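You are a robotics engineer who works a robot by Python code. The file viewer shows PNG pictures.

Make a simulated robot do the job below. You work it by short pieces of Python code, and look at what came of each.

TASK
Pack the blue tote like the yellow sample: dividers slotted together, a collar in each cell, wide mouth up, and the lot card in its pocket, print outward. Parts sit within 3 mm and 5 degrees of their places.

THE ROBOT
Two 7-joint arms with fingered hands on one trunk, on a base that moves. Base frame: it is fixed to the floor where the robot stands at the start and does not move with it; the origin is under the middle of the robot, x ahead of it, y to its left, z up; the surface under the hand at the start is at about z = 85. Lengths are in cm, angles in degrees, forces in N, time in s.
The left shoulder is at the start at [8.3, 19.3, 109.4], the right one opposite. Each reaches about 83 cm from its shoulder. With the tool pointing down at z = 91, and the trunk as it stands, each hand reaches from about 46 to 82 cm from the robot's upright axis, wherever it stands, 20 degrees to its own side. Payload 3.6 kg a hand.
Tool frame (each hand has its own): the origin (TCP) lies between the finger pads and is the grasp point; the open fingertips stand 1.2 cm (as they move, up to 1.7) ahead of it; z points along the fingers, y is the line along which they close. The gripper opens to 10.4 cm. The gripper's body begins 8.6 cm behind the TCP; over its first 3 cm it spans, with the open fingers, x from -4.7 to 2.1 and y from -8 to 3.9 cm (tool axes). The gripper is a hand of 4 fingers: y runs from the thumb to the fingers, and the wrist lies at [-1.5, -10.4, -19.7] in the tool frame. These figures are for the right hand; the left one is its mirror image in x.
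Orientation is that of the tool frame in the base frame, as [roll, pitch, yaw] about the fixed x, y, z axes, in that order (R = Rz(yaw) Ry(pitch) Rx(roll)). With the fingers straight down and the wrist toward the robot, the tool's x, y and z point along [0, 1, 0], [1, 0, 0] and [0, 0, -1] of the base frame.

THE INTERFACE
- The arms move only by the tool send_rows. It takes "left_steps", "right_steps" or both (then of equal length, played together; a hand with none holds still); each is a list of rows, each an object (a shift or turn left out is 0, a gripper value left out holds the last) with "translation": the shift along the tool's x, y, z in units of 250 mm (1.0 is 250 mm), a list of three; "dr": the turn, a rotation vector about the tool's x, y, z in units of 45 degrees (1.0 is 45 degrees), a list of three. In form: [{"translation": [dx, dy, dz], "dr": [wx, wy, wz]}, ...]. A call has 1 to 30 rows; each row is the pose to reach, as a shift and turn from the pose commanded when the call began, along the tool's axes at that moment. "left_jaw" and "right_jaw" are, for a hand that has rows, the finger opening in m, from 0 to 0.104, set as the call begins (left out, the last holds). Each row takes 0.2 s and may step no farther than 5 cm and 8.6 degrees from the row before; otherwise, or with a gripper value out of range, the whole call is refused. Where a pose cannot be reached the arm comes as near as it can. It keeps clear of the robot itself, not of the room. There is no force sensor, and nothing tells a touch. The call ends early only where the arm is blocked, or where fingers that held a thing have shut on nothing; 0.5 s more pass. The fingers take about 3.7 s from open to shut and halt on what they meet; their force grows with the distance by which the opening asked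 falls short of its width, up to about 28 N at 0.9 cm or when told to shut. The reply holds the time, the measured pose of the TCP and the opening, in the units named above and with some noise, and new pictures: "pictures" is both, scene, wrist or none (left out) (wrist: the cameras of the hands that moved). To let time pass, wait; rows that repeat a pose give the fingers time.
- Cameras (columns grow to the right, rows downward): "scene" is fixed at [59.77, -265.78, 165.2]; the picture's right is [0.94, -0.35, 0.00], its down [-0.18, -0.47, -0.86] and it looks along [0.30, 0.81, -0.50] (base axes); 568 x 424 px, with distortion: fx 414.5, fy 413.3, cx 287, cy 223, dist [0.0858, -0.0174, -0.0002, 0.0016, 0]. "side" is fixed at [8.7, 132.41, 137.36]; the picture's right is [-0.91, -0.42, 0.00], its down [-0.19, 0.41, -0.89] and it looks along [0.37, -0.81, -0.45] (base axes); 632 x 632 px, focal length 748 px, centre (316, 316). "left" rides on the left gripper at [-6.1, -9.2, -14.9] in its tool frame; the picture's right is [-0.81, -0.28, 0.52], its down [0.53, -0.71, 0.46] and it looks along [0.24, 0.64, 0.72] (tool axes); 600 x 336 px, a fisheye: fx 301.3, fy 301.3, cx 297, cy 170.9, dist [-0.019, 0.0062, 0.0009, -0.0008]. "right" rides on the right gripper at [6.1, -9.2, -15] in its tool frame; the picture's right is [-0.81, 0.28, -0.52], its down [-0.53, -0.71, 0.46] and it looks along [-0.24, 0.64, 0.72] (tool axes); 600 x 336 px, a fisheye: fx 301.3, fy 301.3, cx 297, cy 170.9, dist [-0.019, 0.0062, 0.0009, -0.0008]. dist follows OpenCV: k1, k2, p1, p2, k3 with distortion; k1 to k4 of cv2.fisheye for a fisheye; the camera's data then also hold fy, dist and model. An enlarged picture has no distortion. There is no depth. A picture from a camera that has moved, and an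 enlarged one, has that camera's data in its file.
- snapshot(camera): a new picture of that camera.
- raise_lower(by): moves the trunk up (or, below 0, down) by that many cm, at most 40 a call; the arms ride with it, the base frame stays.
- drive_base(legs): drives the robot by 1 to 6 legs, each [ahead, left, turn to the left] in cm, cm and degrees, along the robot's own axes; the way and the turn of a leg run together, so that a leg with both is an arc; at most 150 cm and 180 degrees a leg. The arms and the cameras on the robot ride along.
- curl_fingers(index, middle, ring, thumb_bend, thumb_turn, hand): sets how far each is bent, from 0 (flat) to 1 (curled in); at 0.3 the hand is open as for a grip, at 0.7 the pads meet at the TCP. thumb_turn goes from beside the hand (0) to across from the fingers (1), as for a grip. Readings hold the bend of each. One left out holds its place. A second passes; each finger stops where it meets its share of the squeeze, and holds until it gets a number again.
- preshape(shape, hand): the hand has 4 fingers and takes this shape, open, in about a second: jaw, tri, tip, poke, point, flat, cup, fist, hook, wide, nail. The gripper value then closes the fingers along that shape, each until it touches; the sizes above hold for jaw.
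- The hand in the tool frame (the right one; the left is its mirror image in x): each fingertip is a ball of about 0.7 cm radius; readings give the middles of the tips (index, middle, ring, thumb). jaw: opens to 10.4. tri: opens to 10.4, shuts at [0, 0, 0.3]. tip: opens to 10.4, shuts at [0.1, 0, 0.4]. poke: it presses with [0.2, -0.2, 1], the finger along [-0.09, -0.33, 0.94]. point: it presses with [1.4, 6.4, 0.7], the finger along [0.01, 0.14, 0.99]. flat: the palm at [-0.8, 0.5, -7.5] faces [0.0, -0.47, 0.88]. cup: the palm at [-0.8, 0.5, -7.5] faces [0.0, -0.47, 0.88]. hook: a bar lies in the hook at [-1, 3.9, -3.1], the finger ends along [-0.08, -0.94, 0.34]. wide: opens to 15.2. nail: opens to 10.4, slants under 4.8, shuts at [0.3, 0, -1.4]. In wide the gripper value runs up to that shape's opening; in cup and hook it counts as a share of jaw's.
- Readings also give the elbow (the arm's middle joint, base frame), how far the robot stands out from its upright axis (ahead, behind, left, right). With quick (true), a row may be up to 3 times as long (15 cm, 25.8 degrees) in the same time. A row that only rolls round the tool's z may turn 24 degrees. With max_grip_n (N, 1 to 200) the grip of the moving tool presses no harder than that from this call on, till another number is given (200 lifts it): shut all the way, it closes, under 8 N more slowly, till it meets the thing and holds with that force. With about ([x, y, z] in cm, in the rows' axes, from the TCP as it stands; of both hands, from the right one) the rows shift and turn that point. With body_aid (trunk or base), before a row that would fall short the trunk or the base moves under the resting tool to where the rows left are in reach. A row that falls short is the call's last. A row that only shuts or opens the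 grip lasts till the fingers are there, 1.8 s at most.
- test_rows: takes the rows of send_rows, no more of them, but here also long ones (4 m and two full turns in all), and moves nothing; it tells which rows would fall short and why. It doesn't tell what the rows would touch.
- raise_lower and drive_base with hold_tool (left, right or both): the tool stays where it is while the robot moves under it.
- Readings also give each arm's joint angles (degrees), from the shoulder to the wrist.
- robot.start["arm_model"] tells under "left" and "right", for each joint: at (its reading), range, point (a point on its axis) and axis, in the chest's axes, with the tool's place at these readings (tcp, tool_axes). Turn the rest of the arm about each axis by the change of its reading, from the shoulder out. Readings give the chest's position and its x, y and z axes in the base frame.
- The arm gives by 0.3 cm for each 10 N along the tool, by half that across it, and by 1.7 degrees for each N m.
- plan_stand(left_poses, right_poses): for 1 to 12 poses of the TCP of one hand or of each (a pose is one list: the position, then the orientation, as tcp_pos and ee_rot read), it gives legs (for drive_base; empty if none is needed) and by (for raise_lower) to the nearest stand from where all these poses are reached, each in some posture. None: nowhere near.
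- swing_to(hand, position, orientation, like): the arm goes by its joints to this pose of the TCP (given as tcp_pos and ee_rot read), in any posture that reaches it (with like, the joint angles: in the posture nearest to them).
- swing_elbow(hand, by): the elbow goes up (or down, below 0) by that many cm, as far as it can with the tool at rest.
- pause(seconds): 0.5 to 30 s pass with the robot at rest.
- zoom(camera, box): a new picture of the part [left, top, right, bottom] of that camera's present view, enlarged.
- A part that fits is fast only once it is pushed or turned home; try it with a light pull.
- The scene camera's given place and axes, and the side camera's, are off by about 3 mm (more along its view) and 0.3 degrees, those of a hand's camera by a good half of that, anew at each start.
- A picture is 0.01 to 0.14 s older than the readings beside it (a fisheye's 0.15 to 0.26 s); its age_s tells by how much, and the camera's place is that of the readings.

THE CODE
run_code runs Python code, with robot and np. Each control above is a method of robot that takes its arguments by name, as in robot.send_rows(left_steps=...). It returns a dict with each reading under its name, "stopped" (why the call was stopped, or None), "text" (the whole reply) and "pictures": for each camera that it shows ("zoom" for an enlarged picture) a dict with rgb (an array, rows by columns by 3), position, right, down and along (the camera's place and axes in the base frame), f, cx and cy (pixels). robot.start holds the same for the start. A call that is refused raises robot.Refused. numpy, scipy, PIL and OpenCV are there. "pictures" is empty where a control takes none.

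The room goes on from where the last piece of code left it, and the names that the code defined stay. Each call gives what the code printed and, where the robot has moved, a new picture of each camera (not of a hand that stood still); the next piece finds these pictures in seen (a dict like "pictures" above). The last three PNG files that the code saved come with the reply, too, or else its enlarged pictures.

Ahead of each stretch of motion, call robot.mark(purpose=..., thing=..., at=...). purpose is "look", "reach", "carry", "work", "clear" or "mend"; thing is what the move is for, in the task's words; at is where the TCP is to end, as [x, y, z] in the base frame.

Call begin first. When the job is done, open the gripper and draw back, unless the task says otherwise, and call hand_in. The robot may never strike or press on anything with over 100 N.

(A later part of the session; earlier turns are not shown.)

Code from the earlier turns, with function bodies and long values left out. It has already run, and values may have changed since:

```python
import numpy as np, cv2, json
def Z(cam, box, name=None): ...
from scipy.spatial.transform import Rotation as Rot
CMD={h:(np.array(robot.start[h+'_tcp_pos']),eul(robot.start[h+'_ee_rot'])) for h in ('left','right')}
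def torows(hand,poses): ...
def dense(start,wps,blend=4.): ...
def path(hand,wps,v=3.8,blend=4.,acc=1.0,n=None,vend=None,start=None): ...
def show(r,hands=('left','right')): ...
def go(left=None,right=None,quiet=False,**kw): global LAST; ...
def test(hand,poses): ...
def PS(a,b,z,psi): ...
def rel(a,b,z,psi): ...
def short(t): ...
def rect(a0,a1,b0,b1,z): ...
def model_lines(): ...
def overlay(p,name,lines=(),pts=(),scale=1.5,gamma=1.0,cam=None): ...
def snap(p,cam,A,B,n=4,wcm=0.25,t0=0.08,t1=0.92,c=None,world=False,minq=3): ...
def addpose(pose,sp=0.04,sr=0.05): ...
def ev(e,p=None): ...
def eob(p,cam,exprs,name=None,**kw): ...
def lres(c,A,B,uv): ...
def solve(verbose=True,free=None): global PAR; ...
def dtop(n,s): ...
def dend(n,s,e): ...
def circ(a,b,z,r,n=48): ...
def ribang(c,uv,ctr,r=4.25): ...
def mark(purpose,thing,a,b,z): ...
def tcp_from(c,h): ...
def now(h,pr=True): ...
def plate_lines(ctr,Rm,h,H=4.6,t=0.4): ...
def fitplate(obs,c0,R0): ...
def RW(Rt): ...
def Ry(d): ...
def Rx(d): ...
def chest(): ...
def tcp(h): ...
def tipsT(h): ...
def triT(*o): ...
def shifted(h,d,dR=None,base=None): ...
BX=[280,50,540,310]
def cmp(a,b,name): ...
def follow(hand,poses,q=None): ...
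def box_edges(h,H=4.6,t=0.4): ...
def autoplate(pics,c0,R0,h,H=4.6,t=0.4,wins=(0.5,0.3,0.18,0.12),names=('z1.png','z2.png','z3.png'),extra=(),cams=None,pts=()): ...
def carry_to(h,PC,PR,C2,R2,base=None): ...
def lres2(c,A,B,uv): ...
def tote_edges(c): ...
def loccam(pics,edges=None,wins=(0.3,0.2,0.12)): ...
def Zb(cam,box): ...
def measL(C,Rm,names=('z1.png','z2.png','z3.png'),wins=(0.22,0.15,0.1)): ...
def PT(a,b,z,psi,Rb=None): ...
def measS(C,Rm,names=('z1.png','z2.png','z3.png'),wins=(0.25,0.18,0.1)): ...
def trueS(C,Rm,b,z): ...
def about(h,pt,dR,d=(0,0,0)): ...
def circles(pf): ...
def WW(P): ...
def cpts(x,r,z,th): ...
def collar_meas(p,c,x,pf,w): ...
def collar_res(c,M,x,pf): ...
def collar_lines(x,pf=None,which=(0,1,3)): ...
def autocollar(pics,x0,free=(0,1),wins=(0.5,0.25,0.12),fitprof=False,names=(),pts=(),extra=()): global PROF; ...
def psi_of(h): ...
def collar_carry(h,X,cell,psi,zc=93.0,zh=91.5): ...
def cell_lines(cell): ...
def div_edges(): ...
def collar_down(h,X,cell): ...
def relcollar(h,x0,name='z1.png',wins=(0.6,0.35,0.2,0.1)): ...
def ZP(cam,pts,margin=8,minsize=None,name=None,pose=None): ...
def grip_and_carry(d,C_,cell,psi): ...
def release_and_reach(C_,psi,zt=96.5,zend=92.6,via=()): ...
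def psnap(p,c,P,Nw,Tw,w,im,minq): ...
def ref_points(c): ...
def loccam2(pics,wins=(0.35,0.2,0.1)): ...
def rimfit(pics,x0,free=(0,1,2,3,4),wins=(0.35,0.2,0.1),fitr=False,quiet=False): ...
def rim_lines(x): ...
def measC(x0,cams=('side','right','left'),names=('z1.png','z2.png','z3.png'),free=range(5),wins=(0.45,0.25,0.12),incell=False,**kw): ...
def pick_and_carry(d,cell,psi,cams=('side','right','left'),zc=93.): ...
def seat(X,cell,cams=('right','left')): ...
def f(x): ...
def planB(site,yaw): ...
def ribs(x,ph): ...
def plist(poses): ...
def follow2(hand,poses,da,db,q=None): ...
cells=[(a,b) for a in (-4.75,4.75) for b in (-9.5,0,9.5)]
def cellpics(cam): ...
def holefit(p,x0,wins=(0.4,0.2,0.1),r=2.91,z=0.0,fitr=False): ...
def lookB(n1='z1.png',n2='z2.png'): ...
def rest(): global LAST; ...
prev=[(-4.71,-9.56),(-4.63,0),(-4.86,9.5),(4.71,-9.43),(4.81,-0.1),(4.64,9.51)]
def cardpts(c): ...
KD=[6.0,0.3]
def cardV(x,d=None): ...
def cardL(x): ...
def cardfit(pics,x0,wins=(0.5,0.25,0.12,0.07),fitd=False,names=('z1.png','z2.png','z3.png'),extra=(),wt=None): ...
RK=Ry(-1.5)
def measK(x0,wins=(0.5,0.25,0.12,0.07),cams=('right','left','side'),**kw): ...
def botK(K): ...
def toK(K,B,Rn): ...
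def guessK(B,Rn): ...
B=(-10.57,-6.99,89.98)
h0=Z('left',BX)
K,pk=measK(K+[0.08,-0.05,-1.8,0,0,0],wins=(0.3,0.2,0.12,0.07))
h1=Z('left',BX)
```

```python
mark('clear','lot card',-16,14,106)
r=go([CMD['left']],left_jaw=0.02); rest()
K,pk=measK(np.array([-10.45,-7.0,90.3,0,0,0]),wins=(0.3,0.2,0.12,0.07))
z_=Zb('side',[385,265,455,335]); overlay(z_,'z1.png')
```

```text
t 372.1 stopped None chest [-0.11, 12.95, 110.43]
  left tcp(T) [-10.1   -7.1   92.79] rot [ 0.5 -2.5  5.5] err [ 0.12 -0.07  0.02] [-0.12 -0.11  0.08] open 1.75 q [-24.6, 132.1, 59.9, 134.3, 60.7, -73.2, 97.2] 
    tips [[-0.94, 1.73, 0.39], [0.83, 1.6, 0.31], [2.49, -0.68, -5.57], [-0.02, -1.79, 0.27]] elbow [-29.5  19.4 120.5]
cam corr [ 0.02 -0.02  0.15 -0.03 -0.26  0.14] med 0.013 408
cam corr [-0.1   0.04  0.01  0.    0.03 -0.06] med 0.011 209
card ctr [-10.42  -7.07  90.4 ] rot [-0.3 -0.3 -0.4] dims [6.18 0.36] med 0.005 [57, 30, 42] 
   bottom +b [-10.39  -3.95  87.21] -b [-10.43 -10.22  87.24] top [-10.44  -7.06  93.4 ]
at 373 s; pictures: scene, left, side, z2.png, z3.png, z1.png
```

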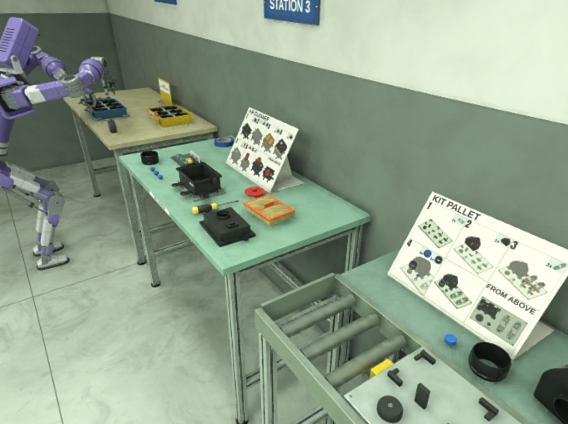

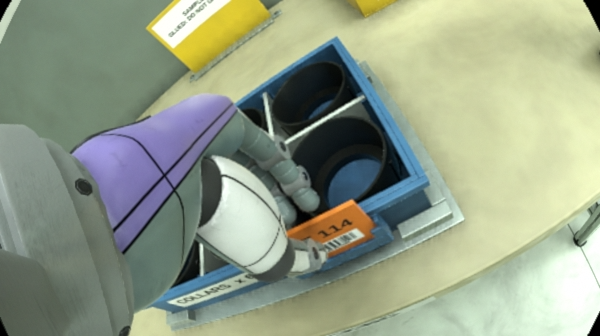

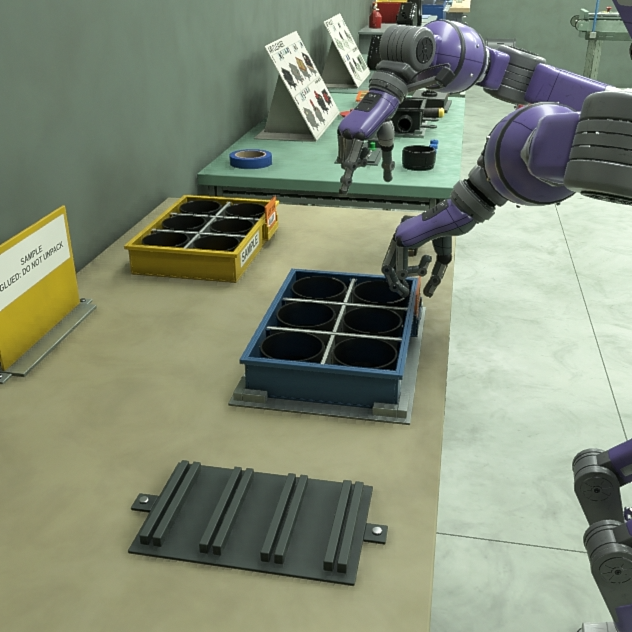

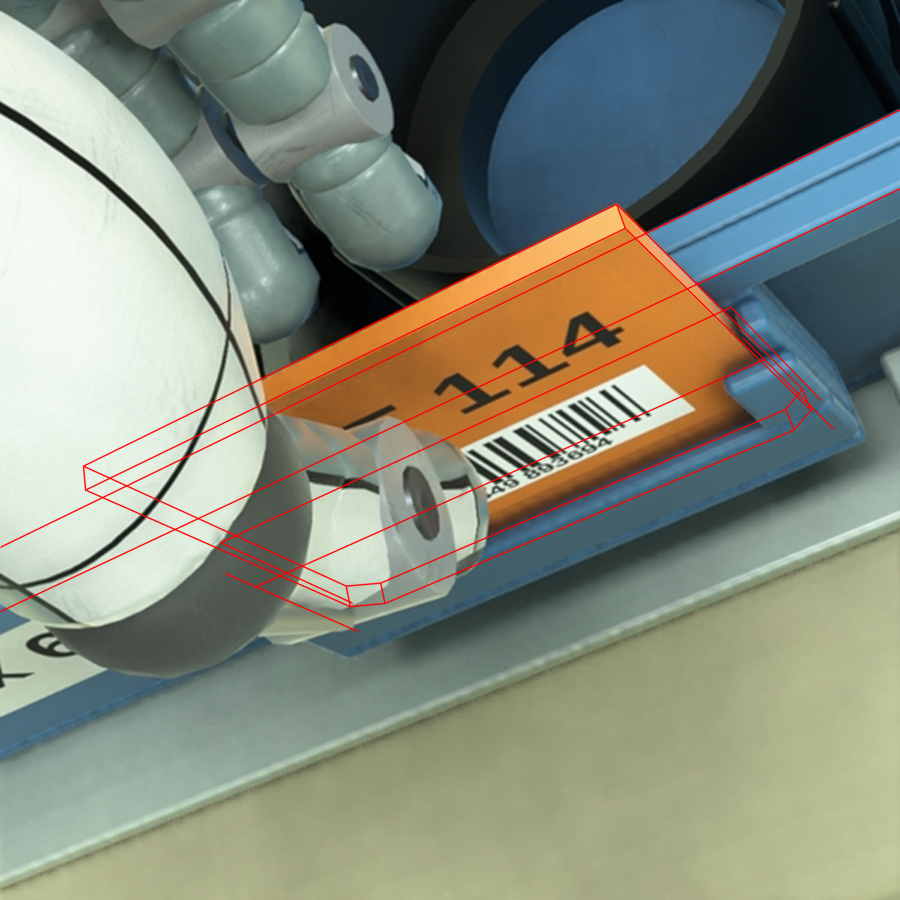

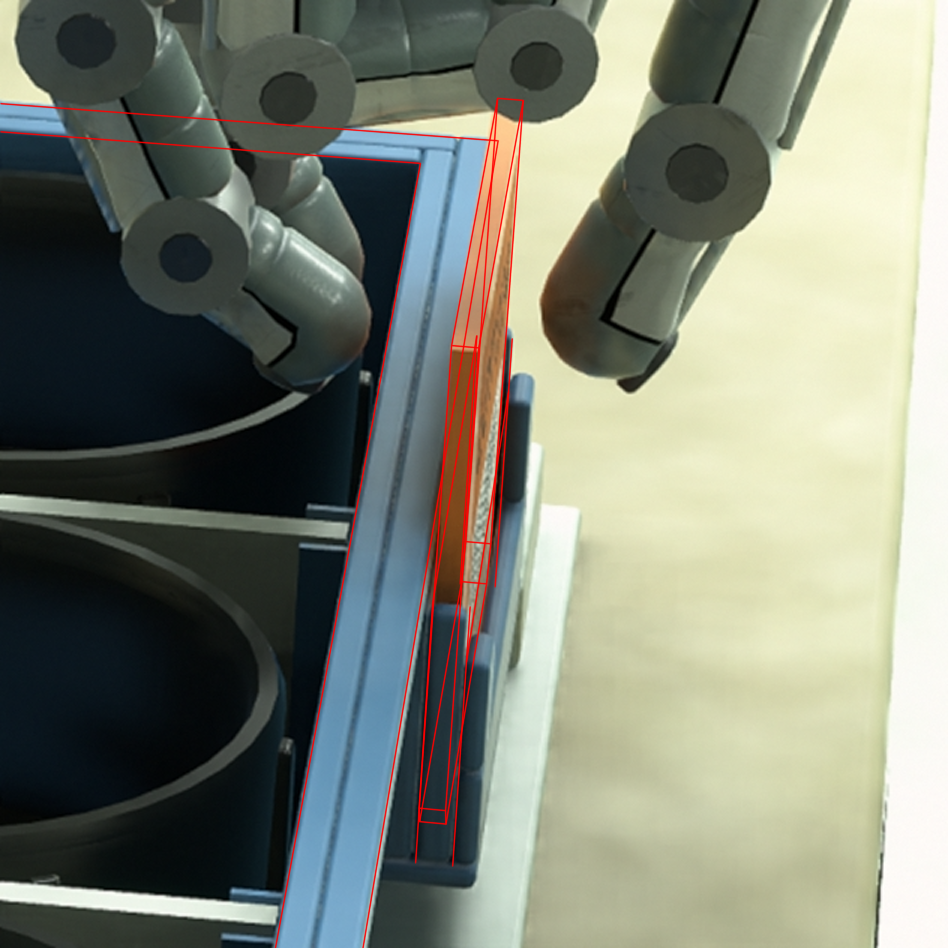

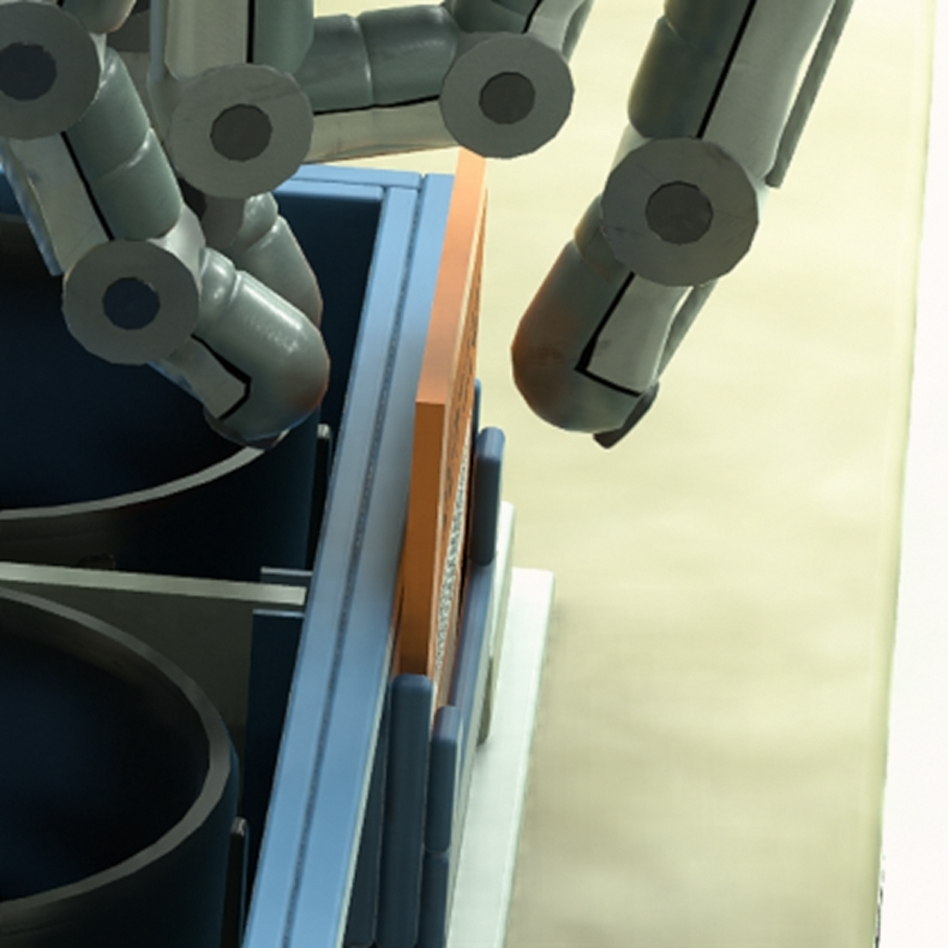

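```python
pl=path('left',[shifted('left',[0,0,6]),PS(-12,26,104,-10)],blend=[(3,7)],v=3.8,acc=0.6)
t_=short(test('left',pl)); print(len(pl),t_)
if t_.startswith('every'):
    mark('clear','lot card',-12,26,104)
    r=go(pl,left_jaw=0.09); rest()
    PR6=cellpics('right'); pall=Zb('right',[95,0,305,210]); pc=ZP('right',cardpts(K[:3]),8); loccam2(PR6+[pall,pc],wins=(0.35,0.2,0.1))
    L=[]
    for c,p,x_ in zip(cells,PR6,prev): x=rimfit([p],[*x_,85.83,0,0],free=(0,1),wins=(0.15,0.08)); print('   off',(x[:2]-c).round(2)); L+=rim_lines(x)
    pcl=ZP('left',cardpts(K[:3]),8); pal=ZP('left',[[a,b,91] for a in (-11,10.5) for b in (-15,15)],4); loccam2([pcl,pal],wins=(0.5,0.35,0.2,0.1))
    K2=cardfit([pc,pcl],K,wins=(0.2,0.12,0.07),names=())
    overlay(pall,'z1.png',div_edges(),gamma=0.7); overlay(pal,'z2.png',gamma=0.7)
    overlay(Zb('side',[115,160,290,335]),'z3.png',gamma=0.7)
```

```text
17 every row is in reach
t 376.3 stopped None chest [-0.11, 12.95, 110.47]
  left tcp(T) [-11.88  26.09 104.01] rot [ -0.2  -0.2 -10.1] err [0.12 0.09 0.01] [-0.23 -0.16 -0.09] open 9.22 q [0.3, 88.2, 61.0, 97.5, 94.4, -81.1, -2.6] 
    tips [[-0.91, 5.22, 0.38], [0.88, 5.23, 0.39], [2.49, -0.68, -5.57], [0.0, -5.3, 0.3]] elbow [-47.3  29.6 110. ]
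cam corr [ 0.02  0.01  0.19  0.03 -0.25  0.11] med 0.016 772
rim: base [-4.72 -9.58 85.83] top ctr [-4.72 -9.58] tilt [0. 0.] r 3.93 med 0.008 64
   off [ 0.03 -0.08]
rim: base [-4.64 -0.   85.83] top ctr [-4.64 -0.  ] tilt [0. 0.] r 3.93 med 0.005 59
   off [ 0.11 -0.  ]
rim: base [-4.87  9.49 85.83] top ctr [-4.87  9.49] tilt [0. 0.] r 3.93 med 0.007 62
   off [-0.12 -0.01]
rim: base [ 4.71 -9.44 85.83] top ctr [ 4.71 -9.44] tilt [0. 0.] r 3.93 med 0.01 73
   off [-0.04  0.06]
rim: base [ 4.8  -0.1  85.83] top ctr [ 4.8 -0.1] tilt [0. 0.] r 3.93 med 0.008 71
   off [ 0.05 -0.1 ]
rim: base [ 4.63  9.52 85.83] top ctr [4.63 9.52] tilt [0. 0.] r 3.93 med 0.004 64
   off [-0.12  0.02]
cam corr [-0.14  0.22 -0.13  0.06  0.1  -0.05] med 0.02 434
card ctr [-10.37  -7.21  90.38] rot [-1.6 -1.6 -0.5] dims [6.18 0.36] med 0.013 [48, 27] 
   bottom +b [-10.26  -4.16  87.12] -b [-10.31 -10.44  87.3 ] top [-10.45  -7.12  93.38]
at 377 s; pictures: scene, left, side, z1.png, z2.png, z3.png
```

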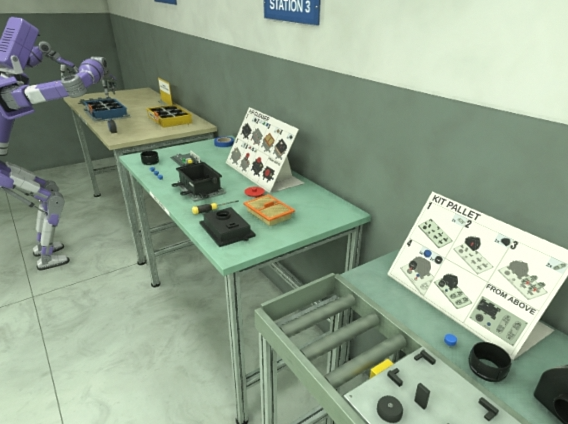

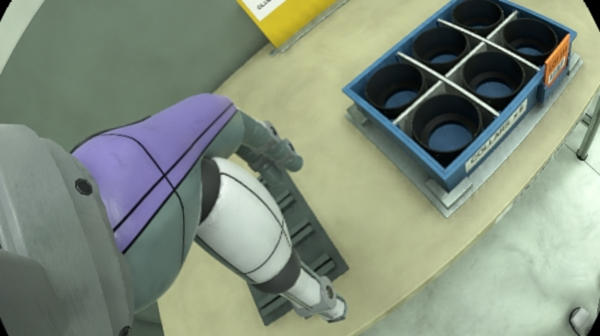

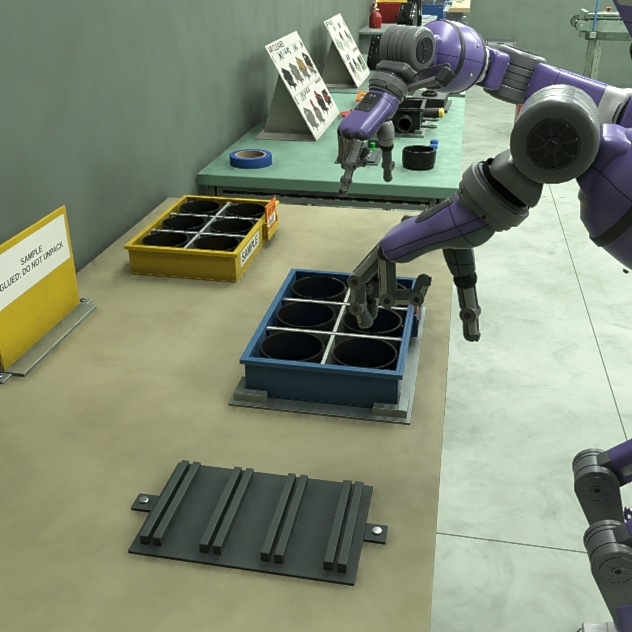

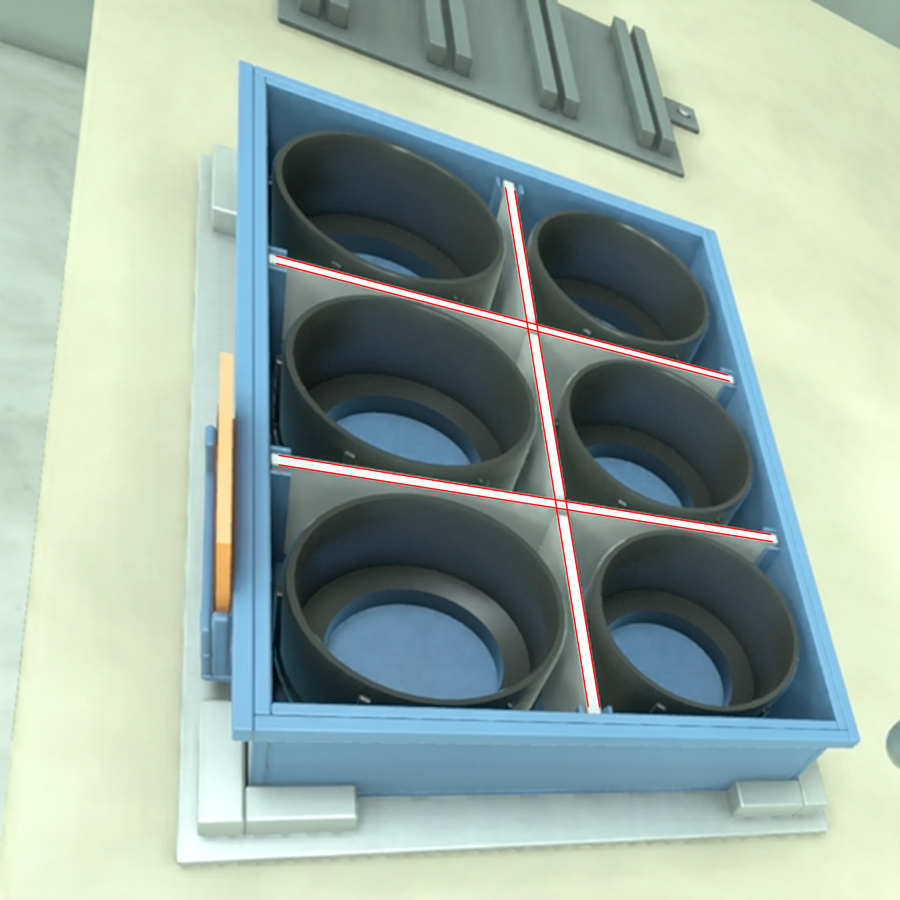

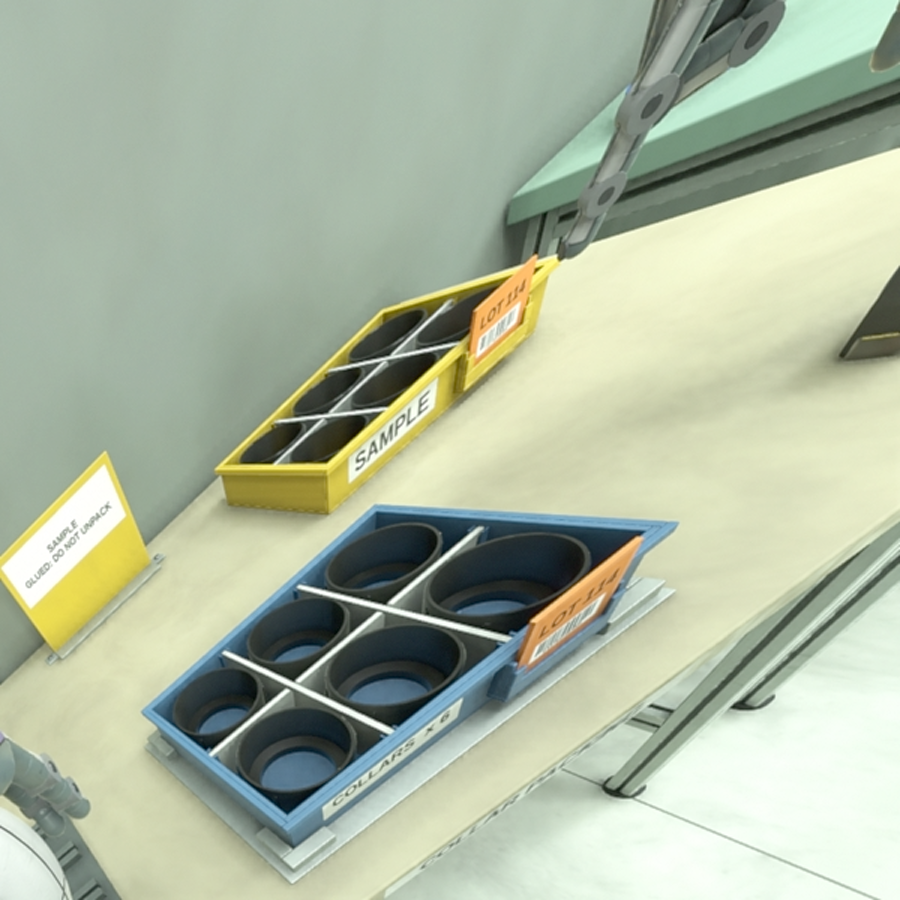

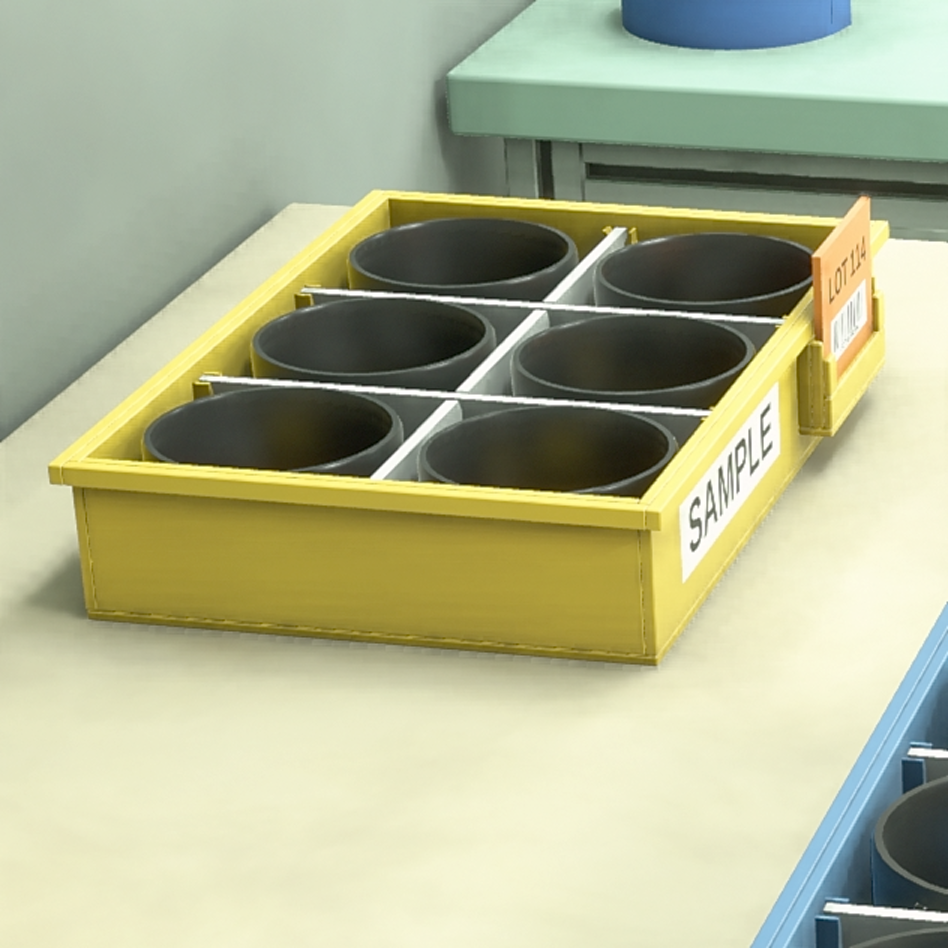

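Request:
hand_in()

```text
Handed in.
```

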